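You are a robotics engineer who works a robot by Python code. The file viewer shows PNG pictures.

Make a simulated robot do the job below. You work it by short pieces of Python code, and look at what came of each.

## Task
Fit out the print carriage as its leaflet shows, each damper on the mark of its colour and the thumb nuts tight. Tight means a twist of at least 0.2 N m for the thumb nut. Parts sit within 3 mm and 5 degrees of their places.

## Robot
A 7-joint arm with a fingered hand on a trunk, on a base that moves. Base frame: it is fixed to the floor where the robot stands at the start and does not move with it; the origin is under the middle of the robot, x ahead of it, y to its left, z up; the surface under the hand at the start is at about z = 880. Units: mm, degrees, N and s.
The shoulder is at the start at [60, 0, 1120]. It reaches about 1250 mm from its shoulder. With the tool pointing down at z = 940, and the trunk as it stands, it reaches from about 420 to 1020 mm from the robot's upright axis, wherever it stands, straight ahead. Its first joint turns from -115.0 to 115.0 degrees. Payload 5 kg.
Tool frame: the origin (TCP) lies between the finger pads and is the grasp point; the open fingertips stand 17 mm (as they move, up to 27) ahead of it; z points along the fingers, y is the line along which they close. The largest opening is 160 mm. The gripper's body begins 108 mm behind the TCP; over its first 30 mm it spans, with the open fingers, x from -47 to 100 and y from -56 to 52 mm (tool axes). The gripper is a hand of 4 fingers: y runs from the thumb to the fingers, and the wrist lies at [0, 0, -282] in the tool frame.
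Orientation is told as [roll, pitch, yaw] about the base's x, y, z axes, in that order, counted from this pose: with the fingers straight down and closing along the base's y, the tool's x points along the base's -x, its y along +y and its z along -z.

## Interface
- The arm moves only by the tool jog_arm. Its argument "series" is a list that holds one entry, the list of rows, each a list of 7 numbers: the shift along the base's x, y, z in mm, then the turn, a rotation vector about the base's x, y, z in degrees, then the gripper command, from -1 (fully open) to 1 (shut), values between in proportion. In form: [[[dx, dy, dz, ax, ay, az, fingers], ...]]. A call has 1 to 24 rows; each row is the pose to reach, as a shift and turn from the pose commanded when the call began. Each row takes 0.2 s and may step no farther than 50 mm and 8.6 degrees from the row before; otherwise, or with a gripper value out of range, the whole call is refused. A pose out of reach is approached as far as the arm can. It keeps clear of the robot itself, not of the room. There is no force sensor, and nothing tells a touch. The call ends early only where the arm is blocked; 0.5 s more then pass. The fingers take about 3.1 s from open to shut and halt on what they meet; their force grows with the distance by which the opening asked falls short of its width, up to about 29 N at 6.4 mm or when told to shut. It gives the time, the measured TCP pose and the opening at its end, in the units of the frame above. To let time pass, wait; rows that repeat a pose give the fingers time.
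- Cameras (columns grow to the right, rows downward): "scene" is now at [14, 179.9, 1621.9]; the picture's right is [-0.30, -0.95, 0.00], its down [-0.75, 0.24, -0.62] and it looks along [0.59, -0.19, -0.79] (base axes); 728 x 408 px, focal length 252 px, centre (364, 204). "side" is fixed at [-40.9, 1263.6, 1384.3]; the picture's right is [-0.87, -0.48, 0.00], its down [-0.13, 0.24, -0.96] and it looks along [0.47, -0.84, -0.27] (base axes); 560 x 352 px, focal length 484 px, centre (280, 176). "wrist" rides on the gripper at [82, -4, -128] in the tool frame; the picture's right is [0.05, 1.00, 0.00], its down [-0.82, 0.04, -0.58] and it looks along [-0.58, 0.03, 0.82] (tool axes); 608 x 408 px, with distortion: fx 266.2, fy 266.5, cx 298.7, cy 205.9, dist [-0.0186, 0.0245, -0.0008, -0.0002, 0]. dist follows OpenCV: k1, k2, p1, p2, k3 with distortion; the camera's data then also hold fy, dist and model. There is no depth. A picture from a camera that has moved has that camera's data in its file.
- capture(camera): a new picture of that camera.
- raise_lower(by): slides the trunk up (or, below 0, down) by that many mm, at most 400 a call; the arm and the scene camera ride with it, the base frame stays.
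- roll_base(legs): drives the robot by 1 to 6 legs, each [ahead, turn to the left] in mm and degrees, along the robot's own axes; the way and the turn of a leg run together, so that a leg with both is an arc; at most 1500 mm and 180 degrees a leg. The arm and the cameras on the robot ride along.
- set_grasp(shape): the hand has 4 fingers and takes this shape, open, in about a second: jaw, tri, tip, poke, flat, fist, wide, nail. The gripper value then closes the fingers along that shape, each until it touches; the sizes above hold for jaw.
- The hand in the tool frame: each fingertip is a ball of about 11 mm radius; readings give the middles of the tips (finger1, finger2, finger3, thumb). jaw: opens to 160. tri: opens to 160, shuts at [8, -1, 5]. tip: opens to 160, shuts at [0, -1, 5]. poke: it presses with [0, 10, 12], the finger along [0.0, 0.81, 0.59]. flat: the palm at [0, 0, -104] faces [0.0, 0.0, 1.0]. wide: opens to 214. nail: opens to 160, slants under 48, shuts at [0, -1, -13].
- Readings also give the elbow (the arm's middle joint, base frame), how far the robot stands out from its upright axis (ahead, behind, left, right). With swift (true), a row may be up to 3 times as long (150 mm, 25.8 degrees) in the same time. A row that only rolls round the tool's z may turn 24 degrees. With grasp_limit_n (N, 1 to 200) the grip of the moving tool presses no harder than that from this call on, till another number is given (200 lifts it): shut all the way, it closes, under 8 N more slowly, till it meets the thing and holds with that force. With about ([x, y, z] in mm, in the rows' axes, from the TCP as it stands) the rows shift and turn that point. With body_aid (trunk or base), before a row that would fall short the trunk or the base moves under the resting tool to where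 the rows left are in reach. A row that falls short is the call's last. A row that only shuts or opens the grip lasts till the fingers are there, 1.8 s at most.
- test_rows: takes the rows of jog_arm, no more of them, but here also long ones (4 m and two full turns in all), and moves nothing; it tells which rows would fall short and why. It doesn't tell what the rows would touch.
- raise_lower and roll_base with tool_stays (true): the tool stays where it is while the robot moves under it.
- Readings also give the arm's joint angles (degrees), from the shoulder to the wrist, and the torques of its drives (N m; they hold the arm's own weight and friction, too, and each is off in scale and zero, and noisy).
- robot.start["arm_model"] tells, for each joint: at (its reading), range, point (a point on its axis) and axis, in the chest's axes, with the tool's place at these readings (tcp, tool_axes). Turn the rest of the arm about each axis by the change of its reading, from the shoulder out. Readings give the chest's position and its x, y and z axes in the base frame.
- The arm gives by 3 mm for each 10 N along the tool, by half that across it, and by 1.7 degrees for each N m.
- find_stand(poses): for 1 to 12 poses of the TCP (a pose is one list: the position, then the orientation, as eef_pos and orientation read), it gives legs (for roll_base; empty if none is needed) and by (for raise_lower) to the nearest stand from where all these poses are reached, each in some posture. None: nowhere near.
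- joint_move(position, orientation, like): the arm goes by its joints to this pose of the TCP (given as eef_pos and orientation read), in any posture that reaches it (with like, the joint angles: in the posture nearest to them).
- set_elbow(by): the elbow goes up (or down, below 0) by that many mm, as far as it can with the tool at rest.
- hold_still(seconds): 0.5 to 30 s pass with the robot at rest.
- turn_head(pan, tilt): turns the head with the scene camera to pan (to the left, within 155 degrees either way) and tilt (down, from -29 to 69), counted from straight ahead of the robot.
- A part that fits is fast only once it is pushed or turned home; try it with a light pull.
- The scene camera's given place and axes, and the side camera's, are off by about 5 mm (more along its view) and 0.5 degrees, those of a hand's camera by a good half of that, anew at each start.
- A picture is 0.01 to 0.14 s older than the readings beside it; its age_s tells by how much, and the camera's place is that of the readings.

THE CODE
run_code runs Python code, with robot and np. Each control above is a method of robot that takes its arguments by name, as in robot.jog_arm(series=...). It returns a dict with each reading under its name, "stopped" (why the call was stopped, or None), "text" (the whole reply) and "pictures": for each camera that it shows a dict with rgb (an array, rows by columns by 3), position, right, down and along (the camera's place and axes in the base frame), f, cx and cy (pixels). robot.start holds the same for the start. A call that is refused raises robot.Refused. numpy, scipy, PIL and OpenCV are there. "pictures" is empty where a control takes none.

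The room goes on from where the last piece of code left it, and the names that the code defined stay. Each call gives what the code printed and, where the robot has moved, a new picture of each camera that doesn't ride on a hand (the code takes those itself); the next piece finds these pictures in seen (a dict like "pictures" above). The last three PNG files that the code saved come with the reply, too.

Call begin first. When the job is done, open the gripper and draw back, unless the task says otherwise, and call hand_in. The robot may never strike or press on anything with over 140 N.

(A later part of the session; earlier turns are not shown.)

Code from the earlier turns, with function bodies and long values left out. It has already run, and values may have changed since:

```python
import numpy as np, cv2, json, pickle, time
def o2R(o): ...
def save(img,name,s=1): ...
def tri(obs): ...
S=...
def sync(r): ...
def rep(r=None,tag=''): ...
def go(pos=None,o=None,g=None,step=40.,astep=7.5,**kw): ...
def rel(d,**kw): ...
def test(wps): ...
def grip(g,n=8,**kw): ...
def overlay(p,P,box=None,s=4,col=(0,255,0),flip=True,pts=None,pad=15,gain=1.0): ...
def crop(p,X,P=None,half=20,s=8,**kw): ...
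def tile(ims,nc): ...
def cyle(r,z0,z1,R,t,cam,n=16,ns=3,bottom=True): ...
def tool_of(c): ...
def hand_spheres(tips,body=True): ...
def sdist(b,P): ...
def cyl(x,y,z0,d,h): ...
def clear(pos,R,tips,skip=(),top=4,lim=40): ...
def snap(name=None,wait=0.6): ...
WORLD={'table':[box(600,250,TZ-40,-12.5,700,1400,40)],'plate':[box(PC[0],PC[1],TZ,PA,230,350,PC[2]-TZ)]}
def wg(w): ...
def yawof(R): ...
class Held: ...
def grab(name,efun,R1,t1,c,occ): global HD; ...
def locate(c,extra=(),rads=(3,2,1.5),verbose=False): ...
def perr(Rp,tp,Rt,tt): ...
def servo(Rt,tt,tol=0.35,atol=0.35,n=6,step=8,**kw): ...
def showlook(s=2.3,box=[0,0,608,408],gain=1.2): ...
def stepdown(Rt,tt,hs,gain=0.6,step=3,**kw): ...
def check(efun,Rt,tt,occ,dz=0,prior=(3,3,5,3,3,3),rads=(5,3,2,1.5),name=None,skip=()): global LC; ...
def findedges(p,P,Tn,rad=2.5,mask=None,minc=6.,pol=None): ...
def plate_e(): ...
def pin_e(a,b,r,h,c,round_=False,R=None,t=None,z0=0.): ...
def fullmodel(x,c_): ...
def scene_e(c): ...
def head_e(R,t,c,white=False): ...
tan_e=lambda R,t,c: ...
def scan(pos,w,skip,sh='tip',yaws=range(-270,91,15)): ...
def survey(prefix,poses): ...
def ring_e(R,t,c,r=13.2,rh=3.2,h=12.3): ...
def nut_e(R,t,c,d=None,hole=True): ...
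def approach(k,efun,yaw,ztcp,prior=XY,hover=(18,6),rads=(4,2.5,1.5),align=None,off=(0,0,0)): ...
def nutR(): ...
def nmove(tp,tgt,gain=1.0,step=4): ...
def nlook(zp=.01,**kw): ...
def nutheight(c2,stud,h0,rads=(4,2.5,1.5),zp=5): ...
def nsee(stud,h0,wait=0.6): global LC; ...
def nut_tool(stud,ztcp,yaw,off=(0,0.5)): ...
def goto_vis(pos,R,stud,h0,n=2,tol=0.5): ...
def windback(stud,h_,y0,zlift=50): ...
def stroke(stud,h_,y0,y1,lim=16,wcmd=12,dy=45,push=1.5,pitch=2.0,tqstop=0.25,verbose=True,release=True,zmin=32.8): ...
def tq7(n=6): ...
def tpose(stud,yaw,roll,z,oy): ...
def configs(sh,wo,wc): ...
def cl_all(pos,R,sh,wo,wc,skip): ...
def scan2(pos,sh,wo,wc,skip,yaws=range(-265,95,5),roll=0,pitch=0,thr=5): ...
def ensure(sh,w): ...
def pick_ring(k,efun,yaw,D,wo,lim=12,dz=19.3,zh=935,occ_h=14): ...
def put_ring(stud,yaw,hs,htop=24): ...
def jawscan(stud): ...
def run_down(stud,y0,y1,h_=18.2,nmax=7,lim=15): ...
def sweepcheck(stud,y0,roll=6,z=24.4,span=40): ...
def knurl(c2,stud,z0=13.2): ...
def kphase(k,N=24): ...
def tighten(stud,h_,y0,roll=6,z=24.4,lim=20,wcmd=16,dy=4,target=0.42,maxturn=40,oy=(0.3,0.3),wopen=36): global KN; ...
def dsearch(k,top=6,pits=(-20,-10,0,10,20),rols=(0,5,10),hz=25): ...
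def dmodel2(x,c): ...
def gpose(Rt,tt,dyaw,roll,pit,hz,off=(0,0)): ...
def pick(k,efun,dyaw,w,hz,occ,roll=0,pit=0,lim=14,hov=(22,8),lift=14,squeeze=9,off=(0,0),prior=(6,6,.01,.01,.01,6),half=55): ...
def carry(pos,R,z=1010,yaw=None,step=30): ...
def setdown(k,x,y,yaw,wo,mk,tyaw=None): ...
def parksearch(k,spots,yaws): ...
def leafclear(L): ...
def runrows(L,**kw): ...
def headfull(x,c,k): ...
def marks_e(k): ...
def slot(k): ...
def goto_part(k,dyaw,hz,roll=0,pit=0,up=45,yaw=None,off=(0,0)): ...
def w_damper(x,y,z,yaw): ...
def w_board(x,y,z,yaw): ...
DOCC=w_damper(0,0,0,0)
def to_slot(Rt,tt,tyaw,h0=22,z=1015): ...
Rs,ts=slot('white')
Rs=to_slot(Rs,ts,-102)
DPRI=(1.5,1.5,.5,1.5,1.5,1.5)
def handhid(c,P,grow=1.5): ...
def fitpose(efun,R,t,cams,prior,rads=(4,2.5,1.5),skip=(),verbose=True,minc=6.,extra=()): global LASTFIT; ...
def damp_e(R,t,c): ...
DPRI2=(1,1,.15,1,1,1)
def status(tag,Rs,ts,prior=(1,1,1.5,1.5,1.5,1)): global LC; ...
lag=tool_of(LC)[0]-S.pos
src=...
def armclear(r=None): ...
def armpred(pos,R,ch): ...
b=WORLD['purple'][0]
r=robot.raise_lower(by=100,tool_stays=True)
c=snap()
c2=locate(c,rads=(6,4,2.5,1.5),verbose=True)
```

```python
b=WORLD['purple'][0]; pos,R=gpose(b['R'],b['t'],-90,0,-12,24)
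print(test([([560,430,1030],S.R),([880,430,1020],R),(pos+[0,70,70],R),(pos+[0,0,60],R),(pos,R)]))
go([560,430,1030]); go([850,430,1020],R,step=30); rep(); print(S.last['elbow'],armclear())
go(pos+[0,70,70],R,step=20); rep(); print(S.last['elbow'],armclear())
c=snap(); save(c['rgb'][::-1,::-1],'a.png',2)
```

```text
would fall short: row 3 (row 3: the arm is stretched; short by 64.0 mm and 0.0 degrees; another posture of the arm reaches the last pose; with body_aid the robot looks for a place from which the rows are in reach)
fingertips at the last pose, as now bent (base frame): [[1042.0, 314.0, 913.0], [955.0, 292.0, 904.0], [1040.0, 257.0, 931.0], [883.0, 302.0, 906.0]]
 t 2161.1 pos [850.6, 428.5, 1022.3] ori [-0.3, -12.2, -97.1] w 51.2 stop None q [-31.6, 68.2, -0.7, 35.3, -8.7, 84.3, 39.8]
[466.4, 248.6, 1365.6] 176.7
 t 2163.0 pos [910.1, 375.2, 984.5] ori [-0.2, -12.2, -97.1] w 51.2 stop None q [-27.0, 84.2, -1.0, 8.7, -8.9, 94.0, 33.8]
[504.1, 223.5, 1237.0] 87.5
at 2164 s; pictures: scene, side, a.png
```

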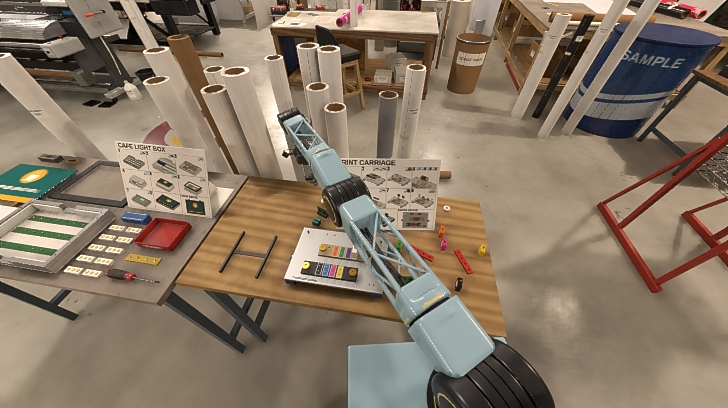

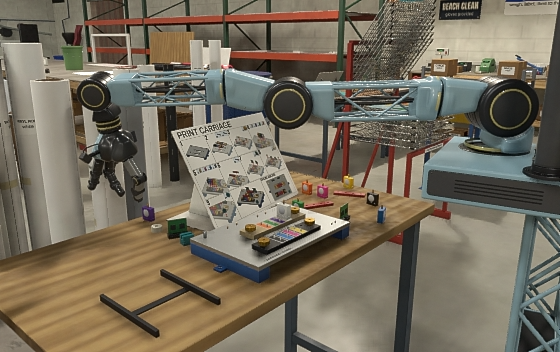

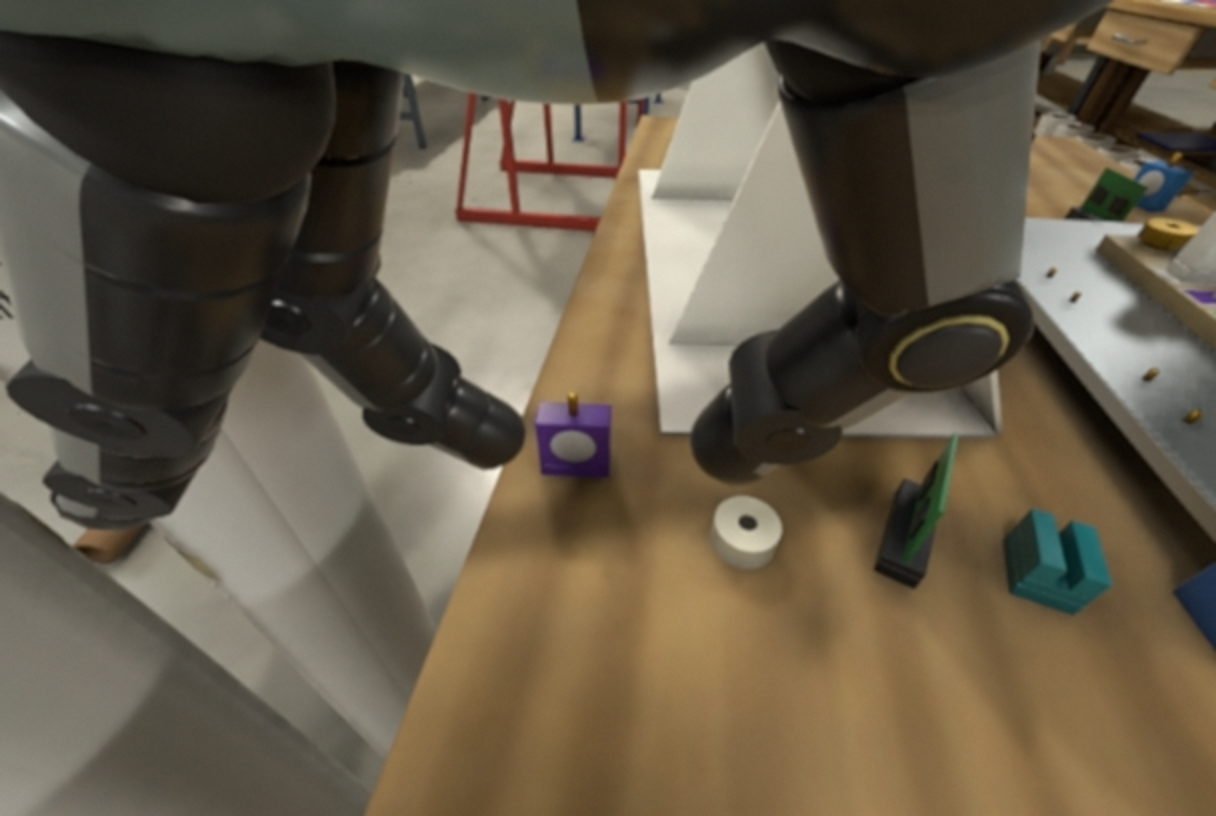

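```python
sync(S.last); print(S.last['text'])
sc,sd=seen['scene'],seen['side']
A=[(337,107),(388,95),(417,67),(317,87),(213,90),(233,70),(329,50),(308,47),(275,57),(212,68)]
B=[(52,82),(103,97),(128,93),(20,43),(142,66),(110,66)]
for a in A:
    o=sorted([(sum(tri([(sc,np.array(a,float)),(sd,np.array(b_,float))])[1]),b_) for b_ in B])[:2]
    print(a,[(e,b_,tri([(sc,np.array(a,float)),(sd,np.array(b_,float))])[0]) for e,b_ in o])
save(sc['rgb'][20:260,150:500],'a.png',3); save(sd['rgb'][20:280,0:300],'b.png',3)
b=WORLD['purple'][0]
for pit in (0,-5,-10):
    for rol in (0,5,-5,10,-10):
        pos,R=gpose(b['R'],b['t'],-90,rol,pit,24); print(pit,rol,armpred(pos,R,S.last['chest position']),armpred(pos+[0,0,45],R,S.last['chest position']),cl_all(pos,R,'tip',48,33,('purple','table')))
```

```text
t: 2163.6
eef_pos: [910.2, 375.4, 984.6]
orientation: [-0.2, -12.1, -97.1]
gripper_width: 51.2
shape: tip
fingertips: [[29.8, 118.8, -9.9], [0.4, 35.4, 6.4], [-29.9, 124.6, -15.4], [0.5, -37.1, 3.4]]
joint angles: [-27.0, 84.8, -1.0, 7.6, -8.9, 94.5, 33.7]
joint torques: [-1.59, -55.58, -0.63, -16.05, 0.0, -0.05, -0.28]
elbow: [505.1, 226.0, 1236.8]
trunk travel left (down, up): [-590.0, 400.0]
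robot x, y, heading: [-2.2, -1.0, 0.1]
stands out: [1049.0, 310.0, 514.0, 350.0]
chest position: [-2.5, 0.9, 1234.6]
chest axes: [[1.0, -0.0026, -0.0001], [0.0026, 1.0, -0.0002], [0.0001, 0.0002, 1.0]]
head pan, tilt: [-3.0, 46.9]
(337, 107) [(0.30000000000000004, (103, 97), array([1112.3 ,  259.58, 1217.05])), (5.4, (142, 66), array([ 948.45,  252.82, 1303.98]))]
(388, 95) [(0.5, (128, 93), array([1270.18,    9.56, 1196.61])), (9.100000000000001, (103, 97), array([1398.3 ,   -2.48, 1159.04]))]
(417, 67) [(4.1, (142, 66), array([1346.61, -140.12, 1289.13])), (9.9, (103, 97), array([1696.52, -234.27, 1155.55]))]
(317, 87) [(0.5, (52, 82), array([1213.85,  348.98, 1264.31])), (11.399999999999999, (110, 66), array([1015.31,  320.02, 1327.33]))]
(213, 90) [(8.399999999999999, (20, 43), array([ 889.9 ,  648.91, 1383.66])), (47.7, (52, 82), array([ 859.26,  629.61, 1349.3 ]))]
(233, 70) [(21.5, (20, 43), array([ 979.22,  595.76, 1397.92])), (60.9, (52, 82), array([ 938.39,  576.42, 1361.33]))]
(329, 50) [(3.4, (20, 43), array([1413.32,  294.24, 1365.15])), (37.6, (52, 82), array([1348.44,  275.55, 1312.72]))]
(308, 47) [(10.4, (20, 43), array([1309.  ,  373.14, 1386.05])), (50.900000000000006, (52, 82), array([1242.27,  355.85, 1338.6 ]))]
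(275, 57) [(15.3, (20, 43), array([1143.84,  484.76, 1392.16])), (55.4, (52, 82), array([1090.8 ,  465.85, 1350.11]))]
(212, 68) [(34.4, (20, 43), array([ 925.04,  635.79, 1410.58])), (73.6, (52, 82), array([ 885.09,  616.75, 1376.18]))]
0 0 (913, 10.0) (912, 49.6) (24.9, 'leaflet', 3)
0 5 (891, 2.1) (890, 41.7) (11.4, 'leaflet', 4)
0 -5 (936, 11.9) (934, 51.4) (26.9, 'leaflet', 3)
0 10 (869, -8.7) (867, 30.8) (-5.5, 'leaflet', 4)
0 -10 (958, 0.8) (957, 40.7) (29.2, 'leaflet', 3)
-5 0 (924, 10.8) (923, 50.3) (24.9, 'leaflet', 3)
-5 5 (902, 8.5) (901, 46.9) (23.1, 'leaflet', 3)
-5 -5 (947, 7.1) (945, 47.2) (27.0, 'leaflet', 3)
-5 10 (881, 3.5) (879, 39.6) (12.2, 'leaflet', 4)
-5 -10 (969, -14.9) (968, 23.9) (29.3, 'leaflet', 3)
-10 0 (936, 13.8) (935, 51.4) (25.0, 'leaflet', 3)
-10 5 (915, 17.0) (913, 52.7) (23.2, 'leaflet', 3)
-10 -5 (958, 1.7) (957, 40.7) (27.1, 'leaflet', 3)
-10 10 (894, 17.3) (892, 49.9) (21.7, 'leaflet', 3)
-10 -10 (980, -16.0) (978, 21.8) (29.3, 'leaflet', 3)
at 2164 s; pictures: a.png, b.png
```

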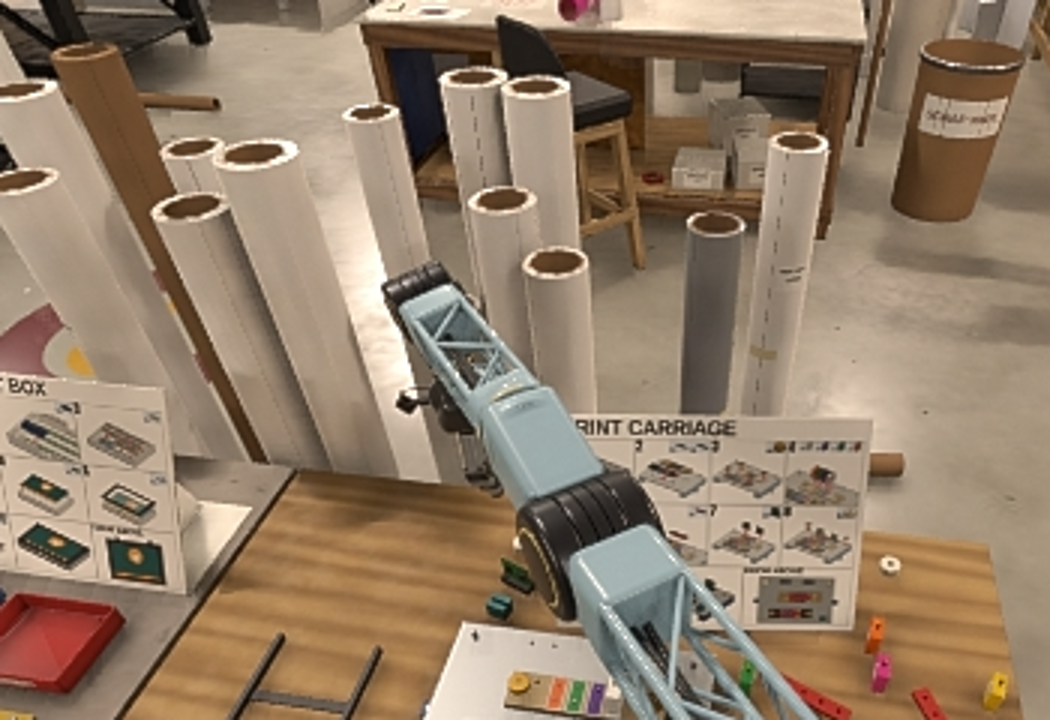

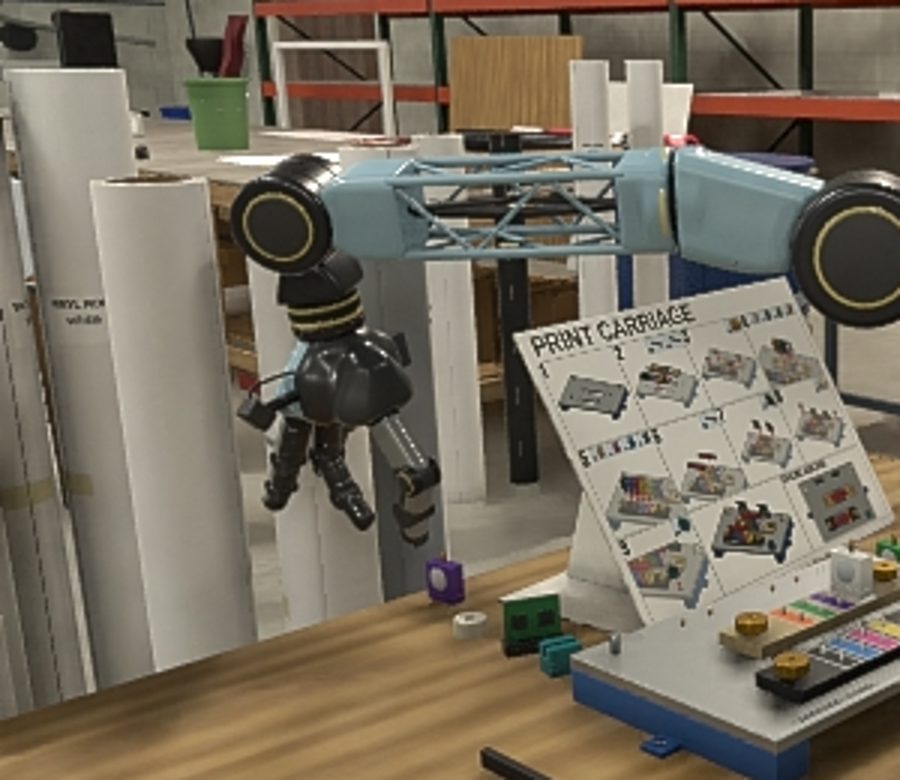

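```python
ROLLS={'A':(1112.3,259.6,1217,46),'B':(1213.9,349,1264,55),'C':(1270,9.6,1196,48)}
def rollpts(c,k):
    x,y,z,r=ROLLS[k]; m=cyle(r,500,z,np.eye(3),np.array([x,y,0.]),c,n=24,ns=30,bottom=False); return m[0][m[2]]
c=snap()
P=np.vstack([rollpts(c,k) for k in 'AB'])
save(overlay(c,P,[0,0,608,408],2),'a.png')
save(overlay(sc,np.vstack([rollpts(sc,k) for k in 'ABC']),[280,60,420,200],6,flip=False),'b.png')
save(overlay(sd,np.vstack([rollpts(sd,k) for k in 'ABC']),[0,60,180,250],5,flip=False),'c.png')
```

```text
at 2164 s; pictures: scene, side, a.png, b.png, c.png
```

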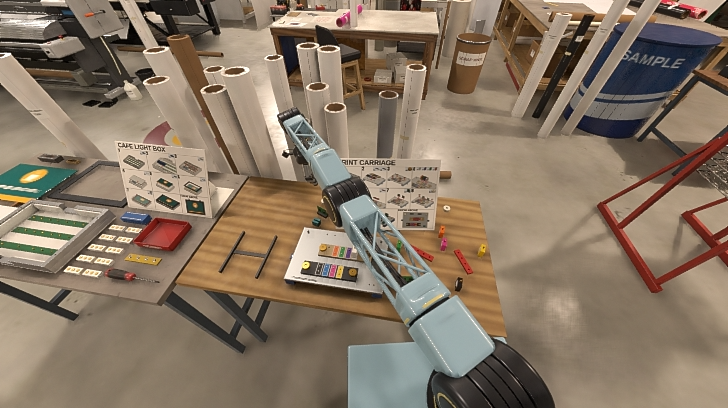

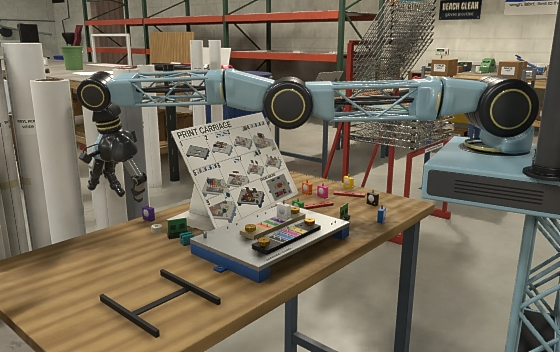

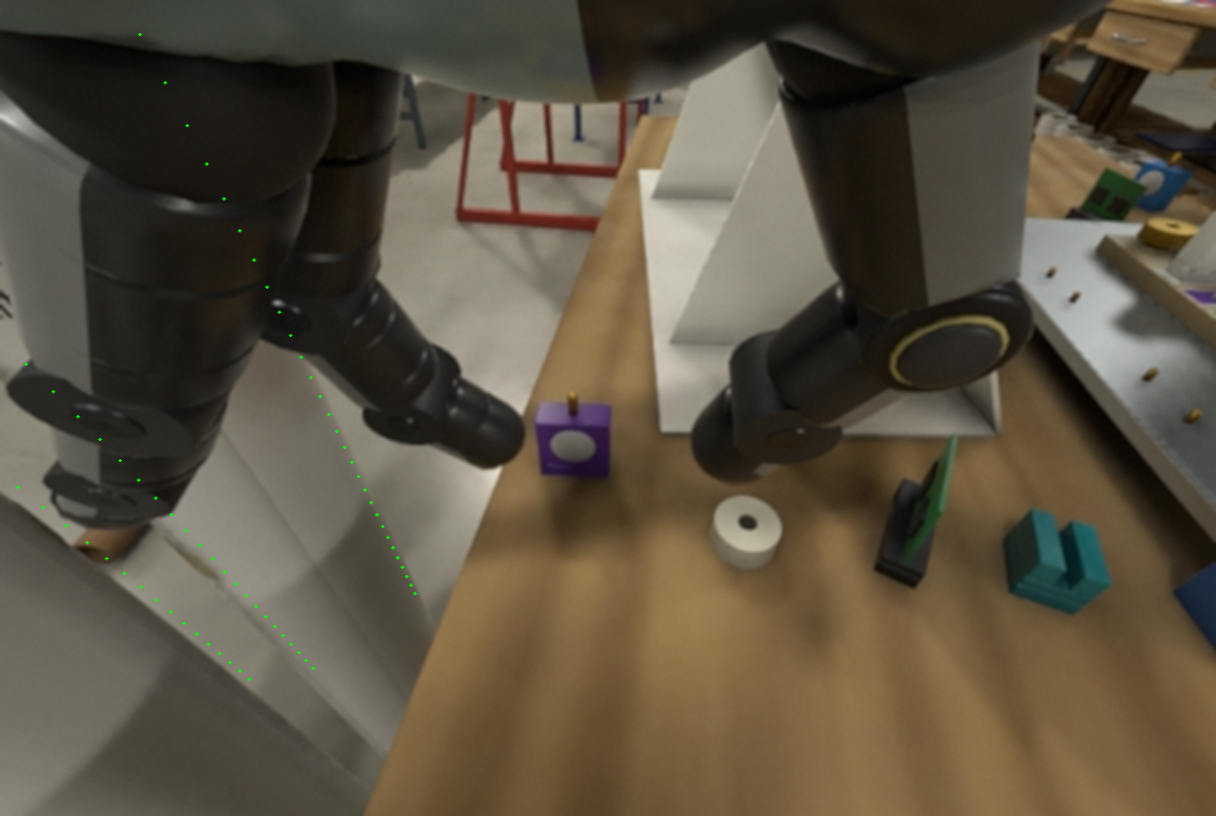

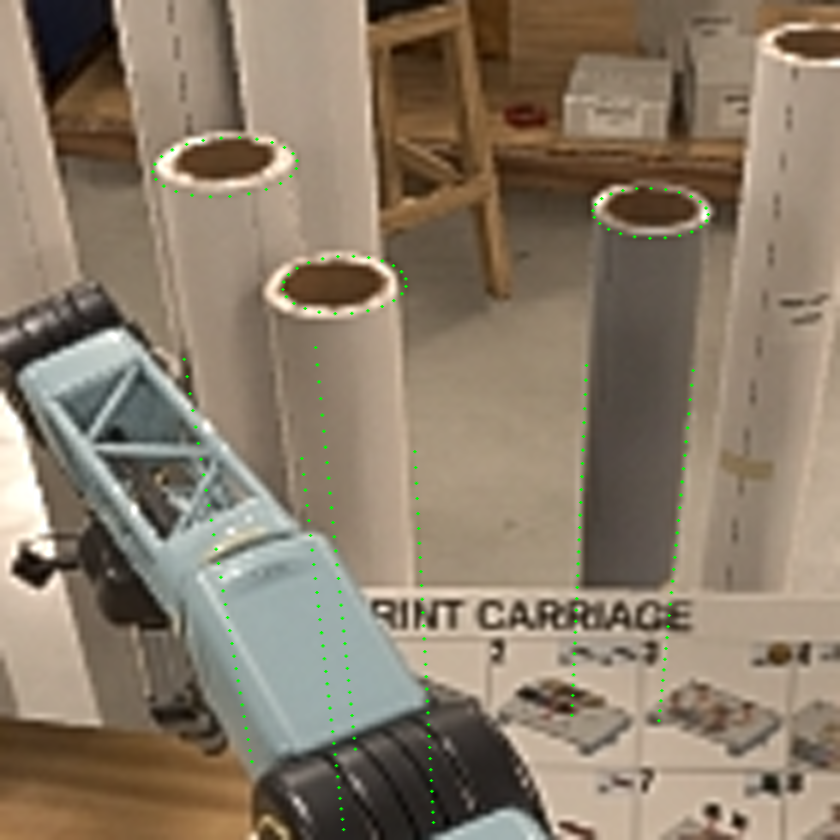

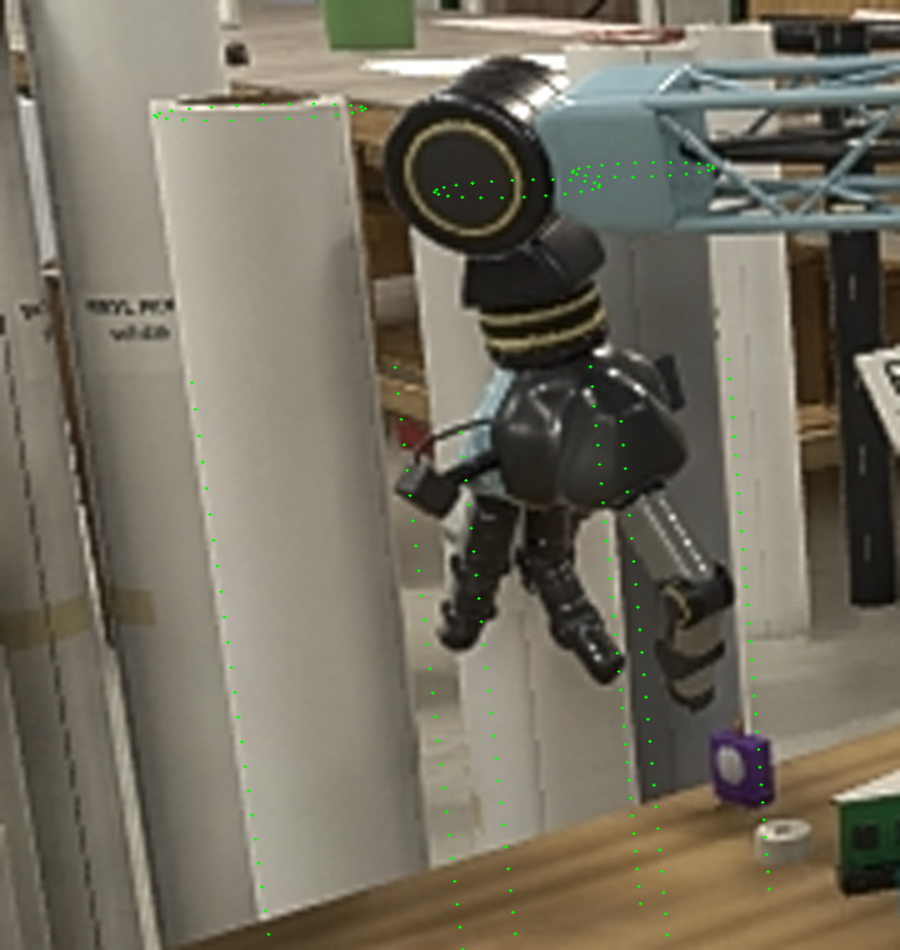

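```python
WORLD['rollA']=[cyl(1112,261,0,102,1220)]; WORLD['rollB']=[cyl(1214,349,0,112,1270)]
b=WORLD['purple'][0]; o=[]
for dy,w in ((-90,36),(90,36),(0,16),(180,16)):
  for pit in (-25,-20,-15,-10,-5,0,5,10,15,20):
    for rol in (-10,-5,0,5,10,15,20):
        pos,R=gpose(b['R'],b['t'],dy,rol,pit,26); L,a=armpred(pos,R,[0,0,1235])
        if L>935 or a<8: continue
        cl=cl_all(pos,R,'tip',w+12,w-3,('purple','table')); o.append((min(cl[0],a),dy,pit,rol,L,a,cl))
for dy in (-90,90,0,180):
    for q in sorted([q for q in o if q[1]==dy],key=lambda q:-q[0])[:6]: print(q)
```

```text
(21.2, -90, -25, 15, 917, 64.1, (21.2, 'rollA', 2))
(21.0, -90, -20, 15, 901, 50.9, (21.0, 'rollA', 2))
(20.8, -90, -15, 15, 886, 35.7, (20.8, 'rollA', 2))
(20.5, -90, -15, 20, 867, 40.3, (20.5, 'leaflet', 3))
(20.5, -90, -10, 20, 852, 21.1, (20.5, 'leaflet', 3))
(18.8, -90, -10, 15, 871, 18.8, (20.6, 'rollA', 2))
(13.2, 90, -10, 5, 914, 16.3, (13.2, 'w2', 2))
(13.1, 90, -15, 10, 927, 13.1, (19.2, 'leaflet', 0))
(11.2, 90, -15, 5, 904, 13.4, (11.2, 'leaflet', 0))
(10.6, 90, -5, 5, 923, 16.6, (10.6, 'w2', 2))
(9.7, 90, -20, 10, 918, 9.7, (16.8, 'leaflet', 0))
(8.6, 90, -20, 5, 896, 8.6, (8.7, 'leaflet', 0))
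(18.7, 0, -5, -10, 912, 18.7, (30.0, 'leaflet', 5))
(18.6, 0, -20, -10, 849, 18.6, (19.2, 'leaflet', 4))
(18.1, 0, -10, -10, 891, 18.1, (26.5, 'leaflet', 5))
(17.3, 0, -15, -10, 870, 17.3, (23.6, 'leaflet', 5))
(16.6, 0, 5, 5, 923, 16.6, (16.9, 'leaflet', 5))
(16.3, 0, 5, 10, 914, 16.3, (17.0, 'leaflet', 5))
(40, 180, 10, 20, 917, 44.7, (40, '', 0))
(38.3, 180, 15, 20, 896, 50.0, (38.3, 'leaflet', 2))
(35.8, 180, 20, 20, 875, 55.0, (35.8, 'leaflet', 4))
(32.0, 180, 10, 15, 904, 32.0, (33.0, 'leaflet', 2))
(31.0, 180, 15, 15, 883, 34.6, (31.0, 'leaflet', 2))
(28.1, 180, 5, 15, 925, 28.1, (35.2, 'leaflet', 2))
at 2164 s; pictures: none, as the robot has not moved
```

```python
src='''
GUARD=['leaflet','rollA','rollB']
def leafclear(L):
    Sx=hand_spheres(S.last['fingertips']); bs=[WORLD[k][0] for k in GUARD]
    return min(float((sdist(b,Sx[:,:3]@R.T+p)-Sx[:,3]).min()) for p,R,g in L for b in bs)
'''
open('h21.py','w').write(src); exec(src)
b=WORLD['purple'][0]; pos,R=gpose(b['R'],b['t'],-90,8,-15,25)
print(armpred(pos,R,S.last['chest position']),cl_all(pos,R,'tip',48,33,('purple','table')),clear(pos,R,S.last['fingertips']))
t=test([(pos+[-15,50,70],R),(pos+[0,0,50],R),(pos,R)]); print(t)
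if 'short' not in t:
    go(pos+[-15,50,70],R,step=15,astep=4); rep(); print(S.last['elbow'],armclear())
    go(pos+[0,0,50],R,step=12); rep(); print(S.last['elbow'],armclear())
    c=snap(); R1,t1=fitpose(damp_e,b['R'],b['t'],[c],(6,6,.01,.01,.01,6),skip=['purple']); print(t1,yawof(R1))
    save(overlay(c,np.vstack([rollpts(c,'A'),LASTFIT[0][1]]),[0,0,608,408],2),'a.png')
```

```text
(915, 30.0) (14.7, 'rollA', 2) [(6.0, 'purple', 1), (9.7, 'table', 3), (14.3, 'rollA', 2), (23.3, 'leaflet', 3)]
every row is in reach
fingertips at the last pose, as now bent (base frame): [[1039.0, 316.0, 930.0], [953.0, 293.0, 910.0], [1034.0, 260.0, 951.0], [882.0, 303.0, 902.0]]
 t 2165.3 pos [905.6, 349.7, 982.2] ori [8.2, -14.8, -98.9] w 51.2 stop None q [-29.2, 67.9, -4.3, 44.0, -13.6, 70.6, 40.0]
[476.7, 230.1, 1381.7] 111.6
 t 2166.7 pos [919.3, 298.4, 961.1] ori [8.2, -14.8, -98.9] w 51.2 stop None q [-26.3, 67.4, -4.6, 47.7, -13.8, 66.6, 37.8]
[487.6, 205.9, 1388.7] 65.9
fit n [73] med [0.25]
  d [ 0.47 -0.03 -0.   -0.   -0.    0.95] sd [0.06 0.07 0.01 0.01 0.01 0.39]
[920.78 297.01 879.6 ] -6.121409336430037
at 2167 s; pictures: scene, side, a.png
```

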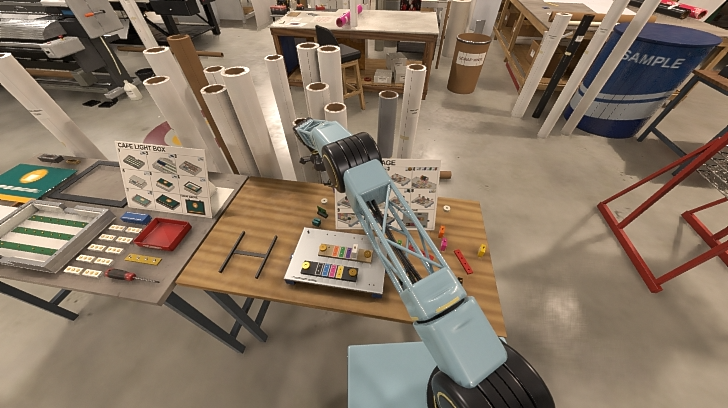

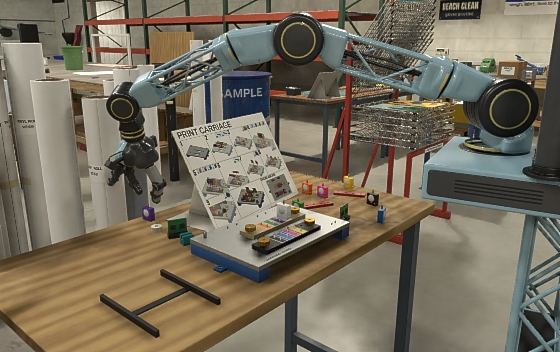

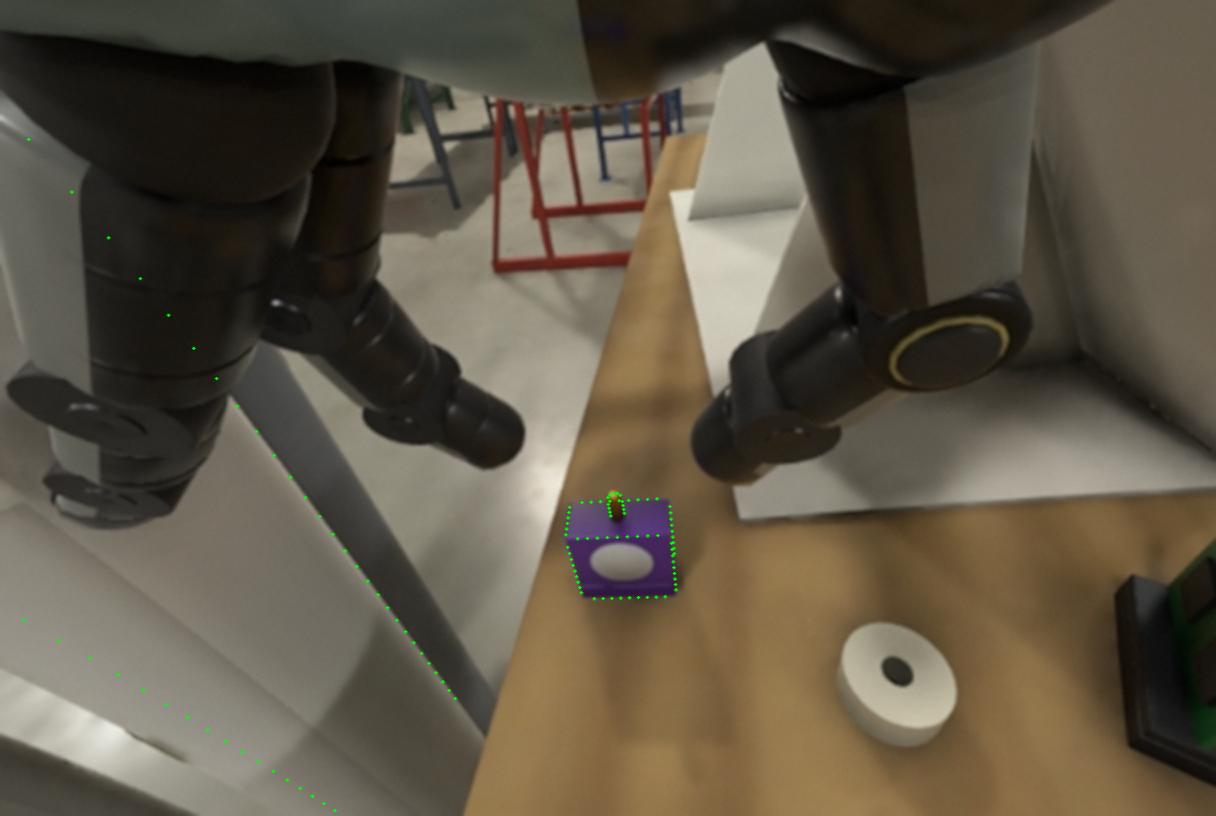

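```python
R1,t1=pick('purple',damp_e,-90,36,25,DOCC,roll=8,pit=-15,lim=16); rep(); print(armclear())
```

```text
at [920.7  297.01 879.6 ] -6.1 n 72
 at [920.04 297.48 879.6 ] -5.9 n 72
 at [920.27 296.99 879.6 ] -6.7 n 55
 grip pose err [-0.33 -0.4  -0.94]
grip 34.4 [[28.8, 100.1, 2.7], [0.1, 24.7, 5.4], [-28.9, 108.1, -0.3], [-0.7, -29.5, 3.4]]
in hand [ 7.08 -3.42 28.41] tilt [ 1.35 -1.49] yaw -7.3
lifted  [ 6.84 -3.74 28.7 ] tilt [ 1.32 -1.11] yaw -7.5 34.4
 t 2176.9 pos [919.1, 298.5, 922.2] ori [8.3, -14.9, -98.6] w 34.4 stop None q [-26.3, 70.1, -4.8, 47.2, -13.8, 64.4, 38.1]
38.7
at 2177 s; pictures: scene, side, b.png
```

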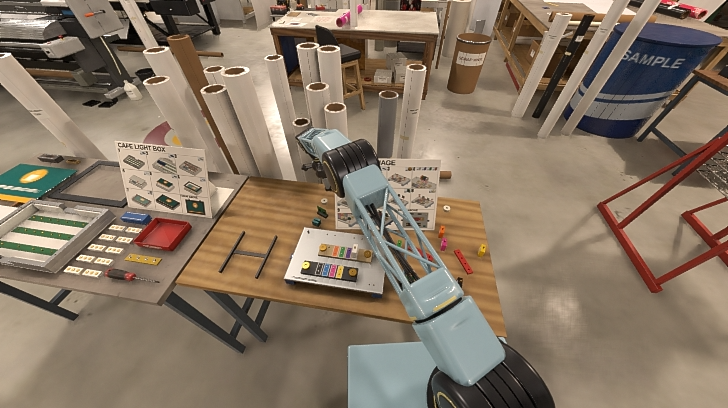

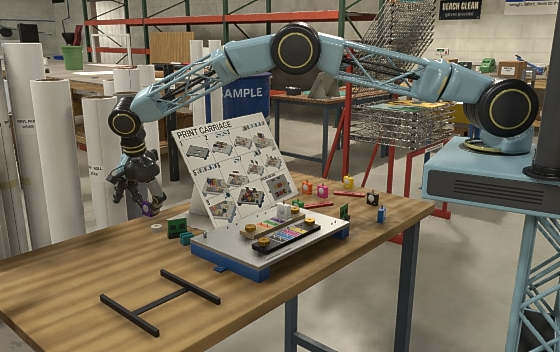

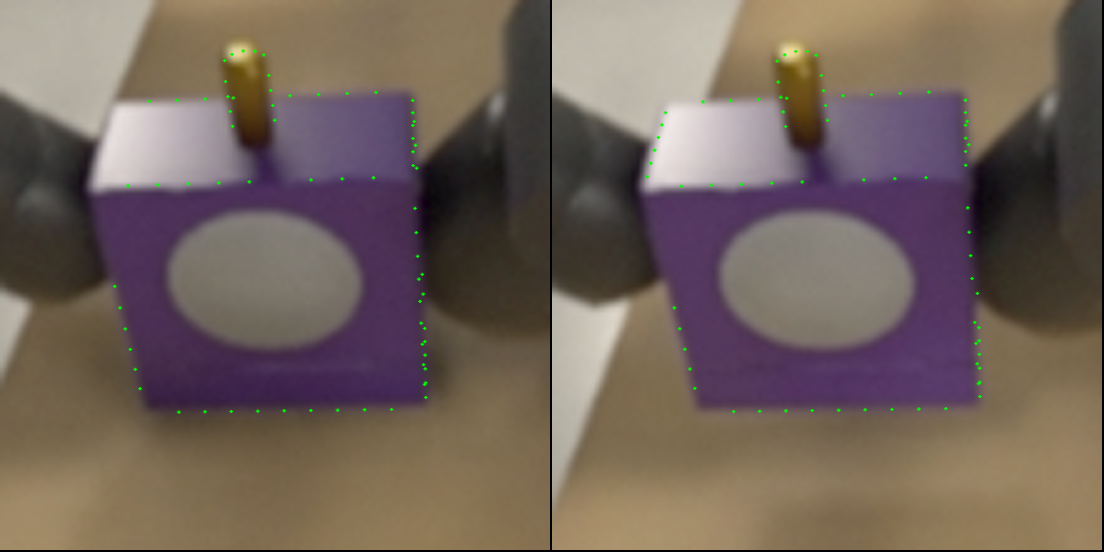

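```python
R=S.R.copy(); W=[([915,305,965],R),([880,360,1000],R),([780,420,1015],R),([560,420,1015],R),([520,330,1015],R)]
t=test(W); print(t); assert 'short' not in t
for p,_ in W: go(p,R,step=22); print(S.last['eef_pos'],armclear())
Rs,ts=slot('purple'); Rs=to_slot(Rs,ts,-102)
Rp,tp,c2=servo(Rs,ts+[0,0,11],tol=0.6,atol=0.8,n=4,prior=DPRI); save(showlook(),'a.png'); rep()
```

```text
every row is in reach
fingertips at the last pose, as now bent (base frame): [[626.0, 346.0, 1020.0], [545.0, 325.0, 1014.0], [622.0, 289.0, 1039.0], [492.0, 332.0, 1008.0]]
[914.3, 304.9, 964.5] 72.1
[880.3, 360.7, 1001.0] 136.4
[780.8, 420.0, 1014.5] 211.7
[559.2, 418.5, 1016.6] 340.7
[518.7, 329.1, 1013.7] 331.9
seat clearance [(7.7, 'white', 1), (12.1, 'tan', 3), (12.2, 'tan_pins', 3), (24.2, 'plate', 3)]
 servo err [-0.08  0.61 10.7 ] [-0.75 -0.29  0.51] inhand [ 7.11 -3.38 28.13]
 servo err [ 0.44 -0.43 -0.1 ] [-0.36 -0.45  0.22] inhand [ 6.89 -3.12 28.35]
 servo err [0.6  0.26 0.22] [-0.46 -0.46  0.41] inhand [ 6.81 -3.13 28.43]
 servo err [0.61 0.2  0.27] [-0.4  -0.5   0.41] inhand [ 6.81 -3.11 28.45]
 servo err [-0.42 -0.23 -0.17] [ 0.09 -0.32  0.35] inhand [ 6.89 -2.99 28.36]
 t 2191.7 pos [528.9, 236.8, 972.0] ori [6.6, -15.3, -103.3] w 33.9 stop None q [-44.0, 33.1, -11.1, 120.0, -16.1, 35.1, 60.3]
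at 2192 s; pictures: scene, side, a.png
```

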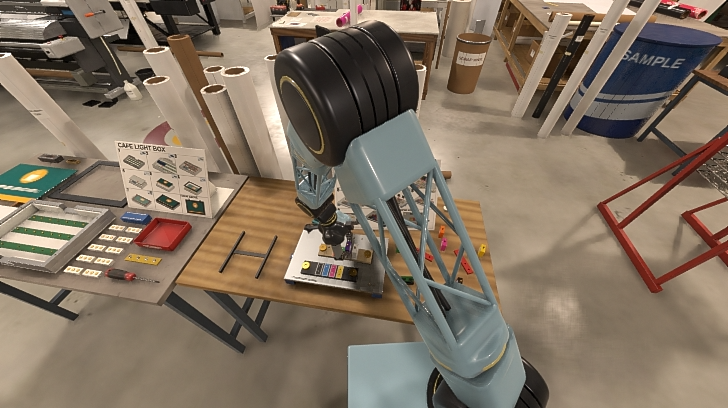

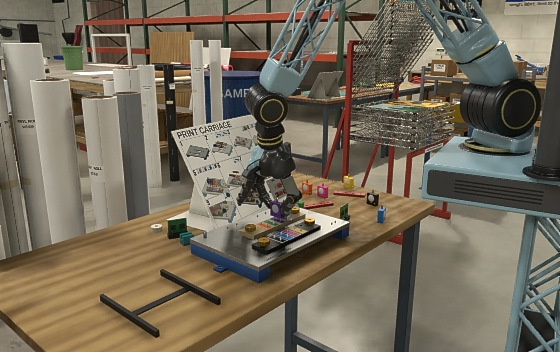

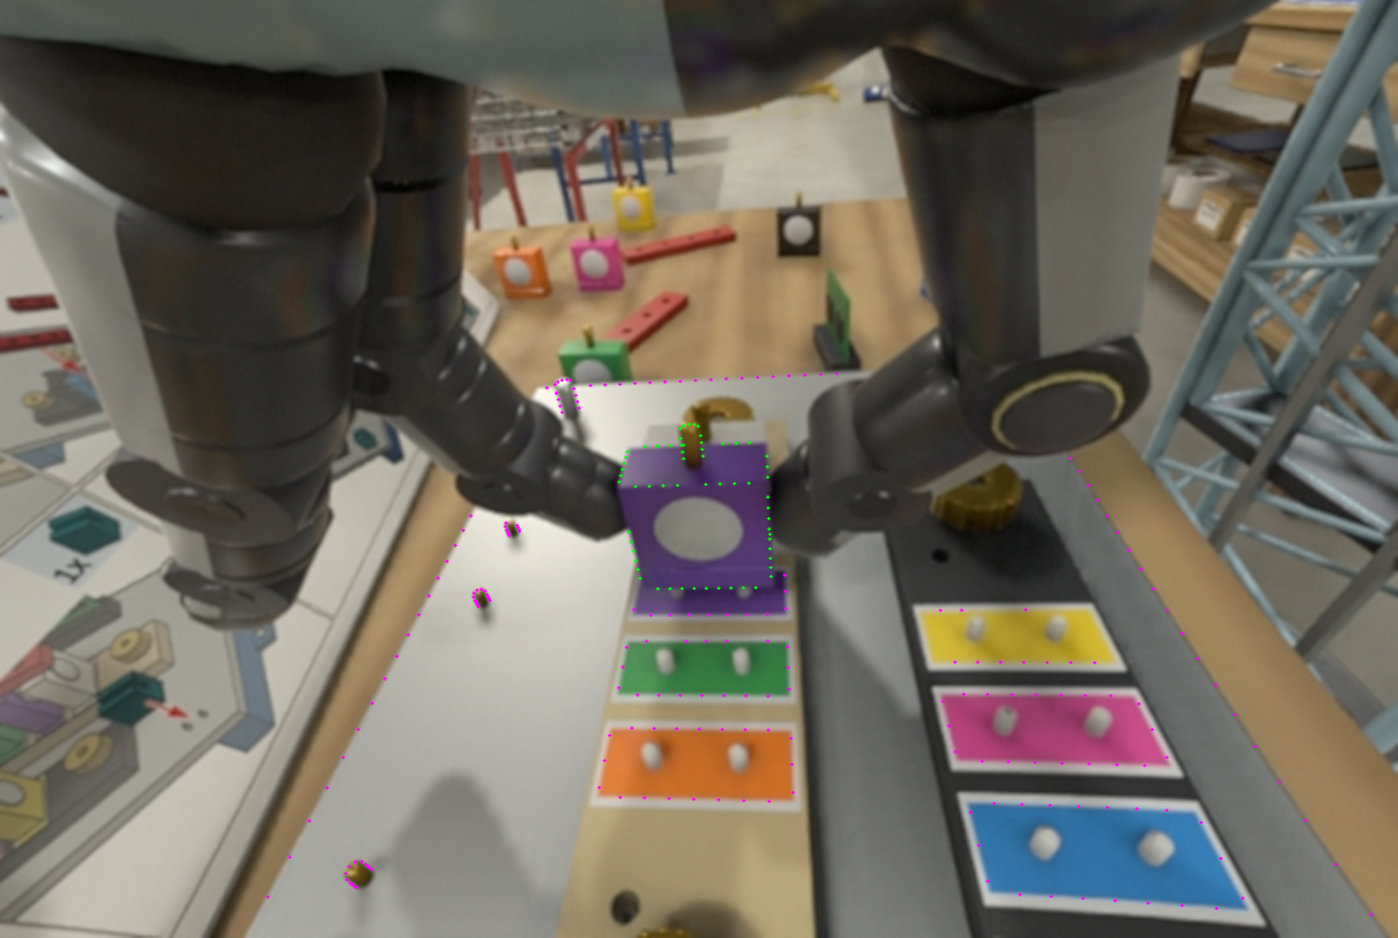

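```python
src='''
def pushhome(Rs,ts,lagmax=5.0,n=6,d=1.8,prior=(1,1,1.5,1.5,1.5,1)):
    for i in range(n):
        lag=tool_of(LC)[0]-S.pos
        if lag[2]>lagmax: break
        rel([0,0,-min(d,lagmax+0.6-lag[2])],step=2); Rp,tp=status(' push',Rs,ts,prior)
        e,a=perr(Rp,tp,Rs,ts)
        if abs(a).max()>3 or np.hypot(e[0],e[1])>2: print('OFF'); break
    return Rp,tp
def letgo(k,Rs,ts,mk,wo=48,up=42,prior=(1,1,1.5,1.5,1.5,1)):
    lag=tool_of(LC)[0]-S.pos
    rel([0,0,max(0,lag[2]-1.0)],step=2); status(' neutral',Rs,ts,prior)
    grip(wg(wo),4); status(' open',Rs,ts,prior); rel([0,0,up],step=7)
    Rp,tp=check(HD.e,Rs,ts,HD.occ,prior=(1,1,2,1.5,1.5,1.5),rads=(3,2,1.5)); WORLD[k]=mk(*ts,yawof(Rs)); FINAL[k]=(HD.e,Rs.copy(),ts.copy())
    save(showlook(),'a.png'); return Rp,tp
FINAL=globals().get('FINAL',{})
'''
open('h22.py','w').write(src); exec(src)
FINAL['white']=(damp_e,)+slot('white')
Rp,tp,c2=stepdown(Rs,ts,[9,8,6,4,2,0.5],prior=DPRI2)
save(crop(LC,ts+[0,0,20],LASTFIT[0][1],70,6,gain=1.3),'b.png')
```

```text
h 9 err [-0.35 -0.08  8.98] [-0.33 -0.59  0.45] slip 0.15 0.52 tool-cmd [ 0.17  0.39 -0.52] tq [-32.65  -8.99   0.12]
 h 8 err [-0.01 -0.47  8.18] [-0.57 -0.62  0.36] slip 0.10 0.26 tool-cmd [ 0.23 -0.07 -0.4 ] tq [-31.56  -9.44   0.29]
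 h 6 err [-0.19  0.05  6.21] [-0.01 -0.49 -0.05] slip 0.13 0.66 tool-cmd [ 0.11  0.08 -0.28] tq [-33.34  -8.88   0.11]
 h 4 err [0.08 0.71 3.81] [ 0.4   0.29 -0.05] slip 0.87 0.92 tool-cmd [ 0.66 -0.08 -0.47] tq [-32.55  -9.1    0.13]
 h 2 err [-0.26  2.82  2.24] [ 3.67  0.74 -0.03] slip 2.57 3.31 tool-cmd [ 0.87 -0.11 -0.29] tq [-32.92  -8.73   0.2 ]
 HALT
at 2198 s; pictures: scene, side, b.png
```

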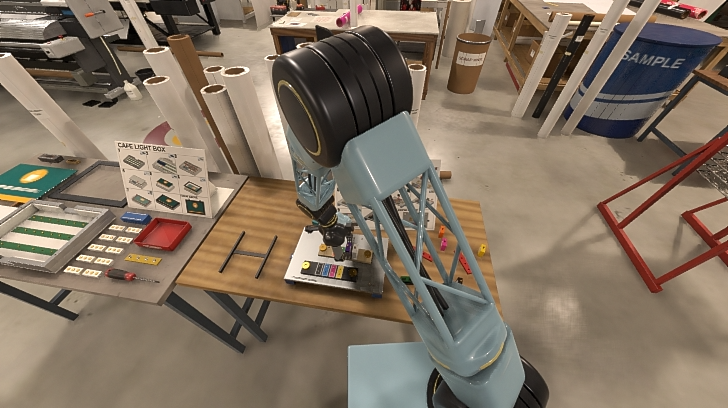

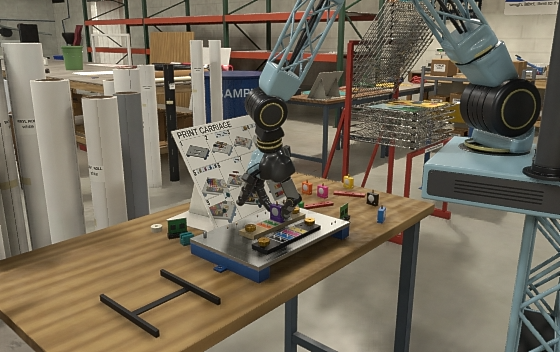

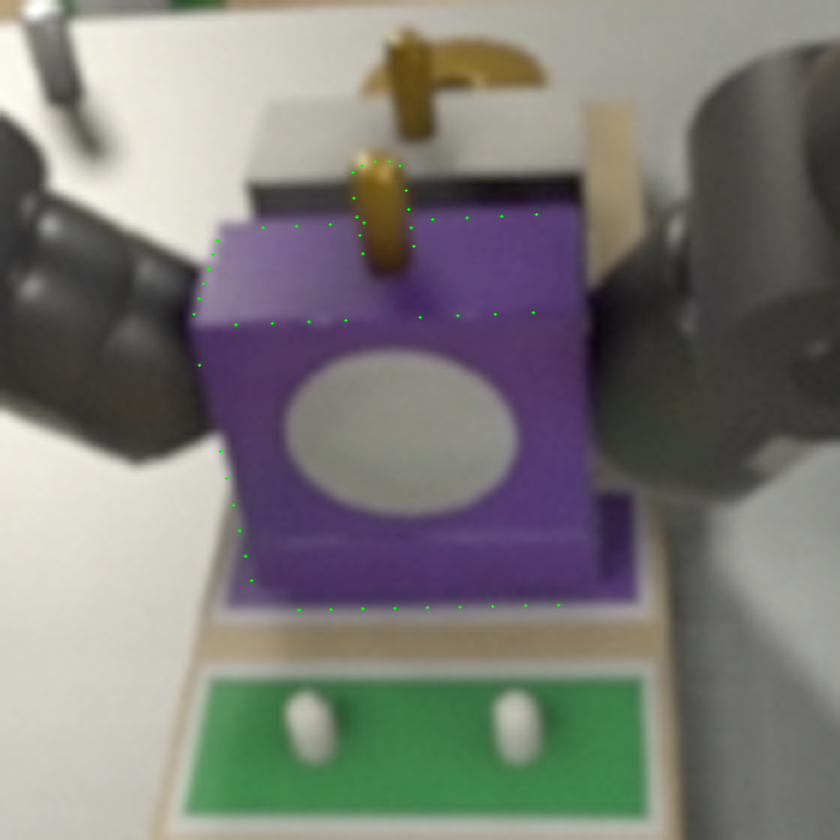

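```python
src='''
def damp_e2(R,t,c):
    P,Tn,V=damp_e(R,t,c); z=((P-t)@R)[:,2]; return P,Tn,V&(z>9)
'''
open('h23.py','w').write(src); exec(src)
HD.e=damp_e2
Rp,tp=status('refit',Rs,ts+[0,0,2],prior=(1,1,1.5,1.,1.,1)); pos,R=tool_of(LC); print(R.T@(tp-pos))
HD.R=R.T@Rp; HD.t=R.T@(tp-pos)
a=crop(LC,ts+[0,0,20],LASTFIT[0][1],70,6,gain=1.3)
e,an=perr(Rp,tp,Rs,ts)
if abs(an).max()<1.5 and np.hypot(e[0],e[1])<1.2:
    Rp,tp=pushhome(Rs,ts)
save(tile([a,crop(LC,ts+[0,0,20],LASTFIT[0][1],70,6,gain=1.3)],2),'b.png')
```

```text
refit part [ 0.37  0.07 -0.07] [0.7  0.2  0.29] tool h 29.34 lag [ 0.86 -0.12 -0.28] tq [-32.69  -8.85] 34.0
[ 7.41 -3.3  28.27]
 push part [-0.62  0.32 -0.07] [0.09 0.34 0.2 ] tool h 29.02 lag [ 0.06  0.11 -0.79] tq [-32.63  -8.82] 34.0
 push part [-0.51  0.61 -0.96] [1.37 0.14 0.47] tool h 28.37 lag [0.   0.38 0.36] tq [-32.5   -9.07] 33.7
 push part [ 0.17  0.76 -0.4 ] [ 1.63 -0.12  0.31] tool h 28.12 lag [ 0.19 -0.02  1.9 ] tq [-30.26  -7.88] 34.5
 push part [ 0.24  0.53 -0.43] [ 1.37 -0.21  0.11] tool h 27.70 lag [ 0.12 -0.09  3.29] tq [-28.86  -7.47] 34.5
 push part [ 0.05  0.87 -0.44] [ 2.14 -0.05  0.2 ] tool h 27.42 lag [ 0.04 -0.09  4.8 ] tq [-26.42  -6.69] 34.5
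 push part [ 0.19  0.74 -0.58] [ 2.3  -0.24  0.22] tool h 27.37 lag [-0.   -0.08  5.56] tq [-26.13  -7.22] 34.5
at 2204 s; pictures: scene, side, b.png
```

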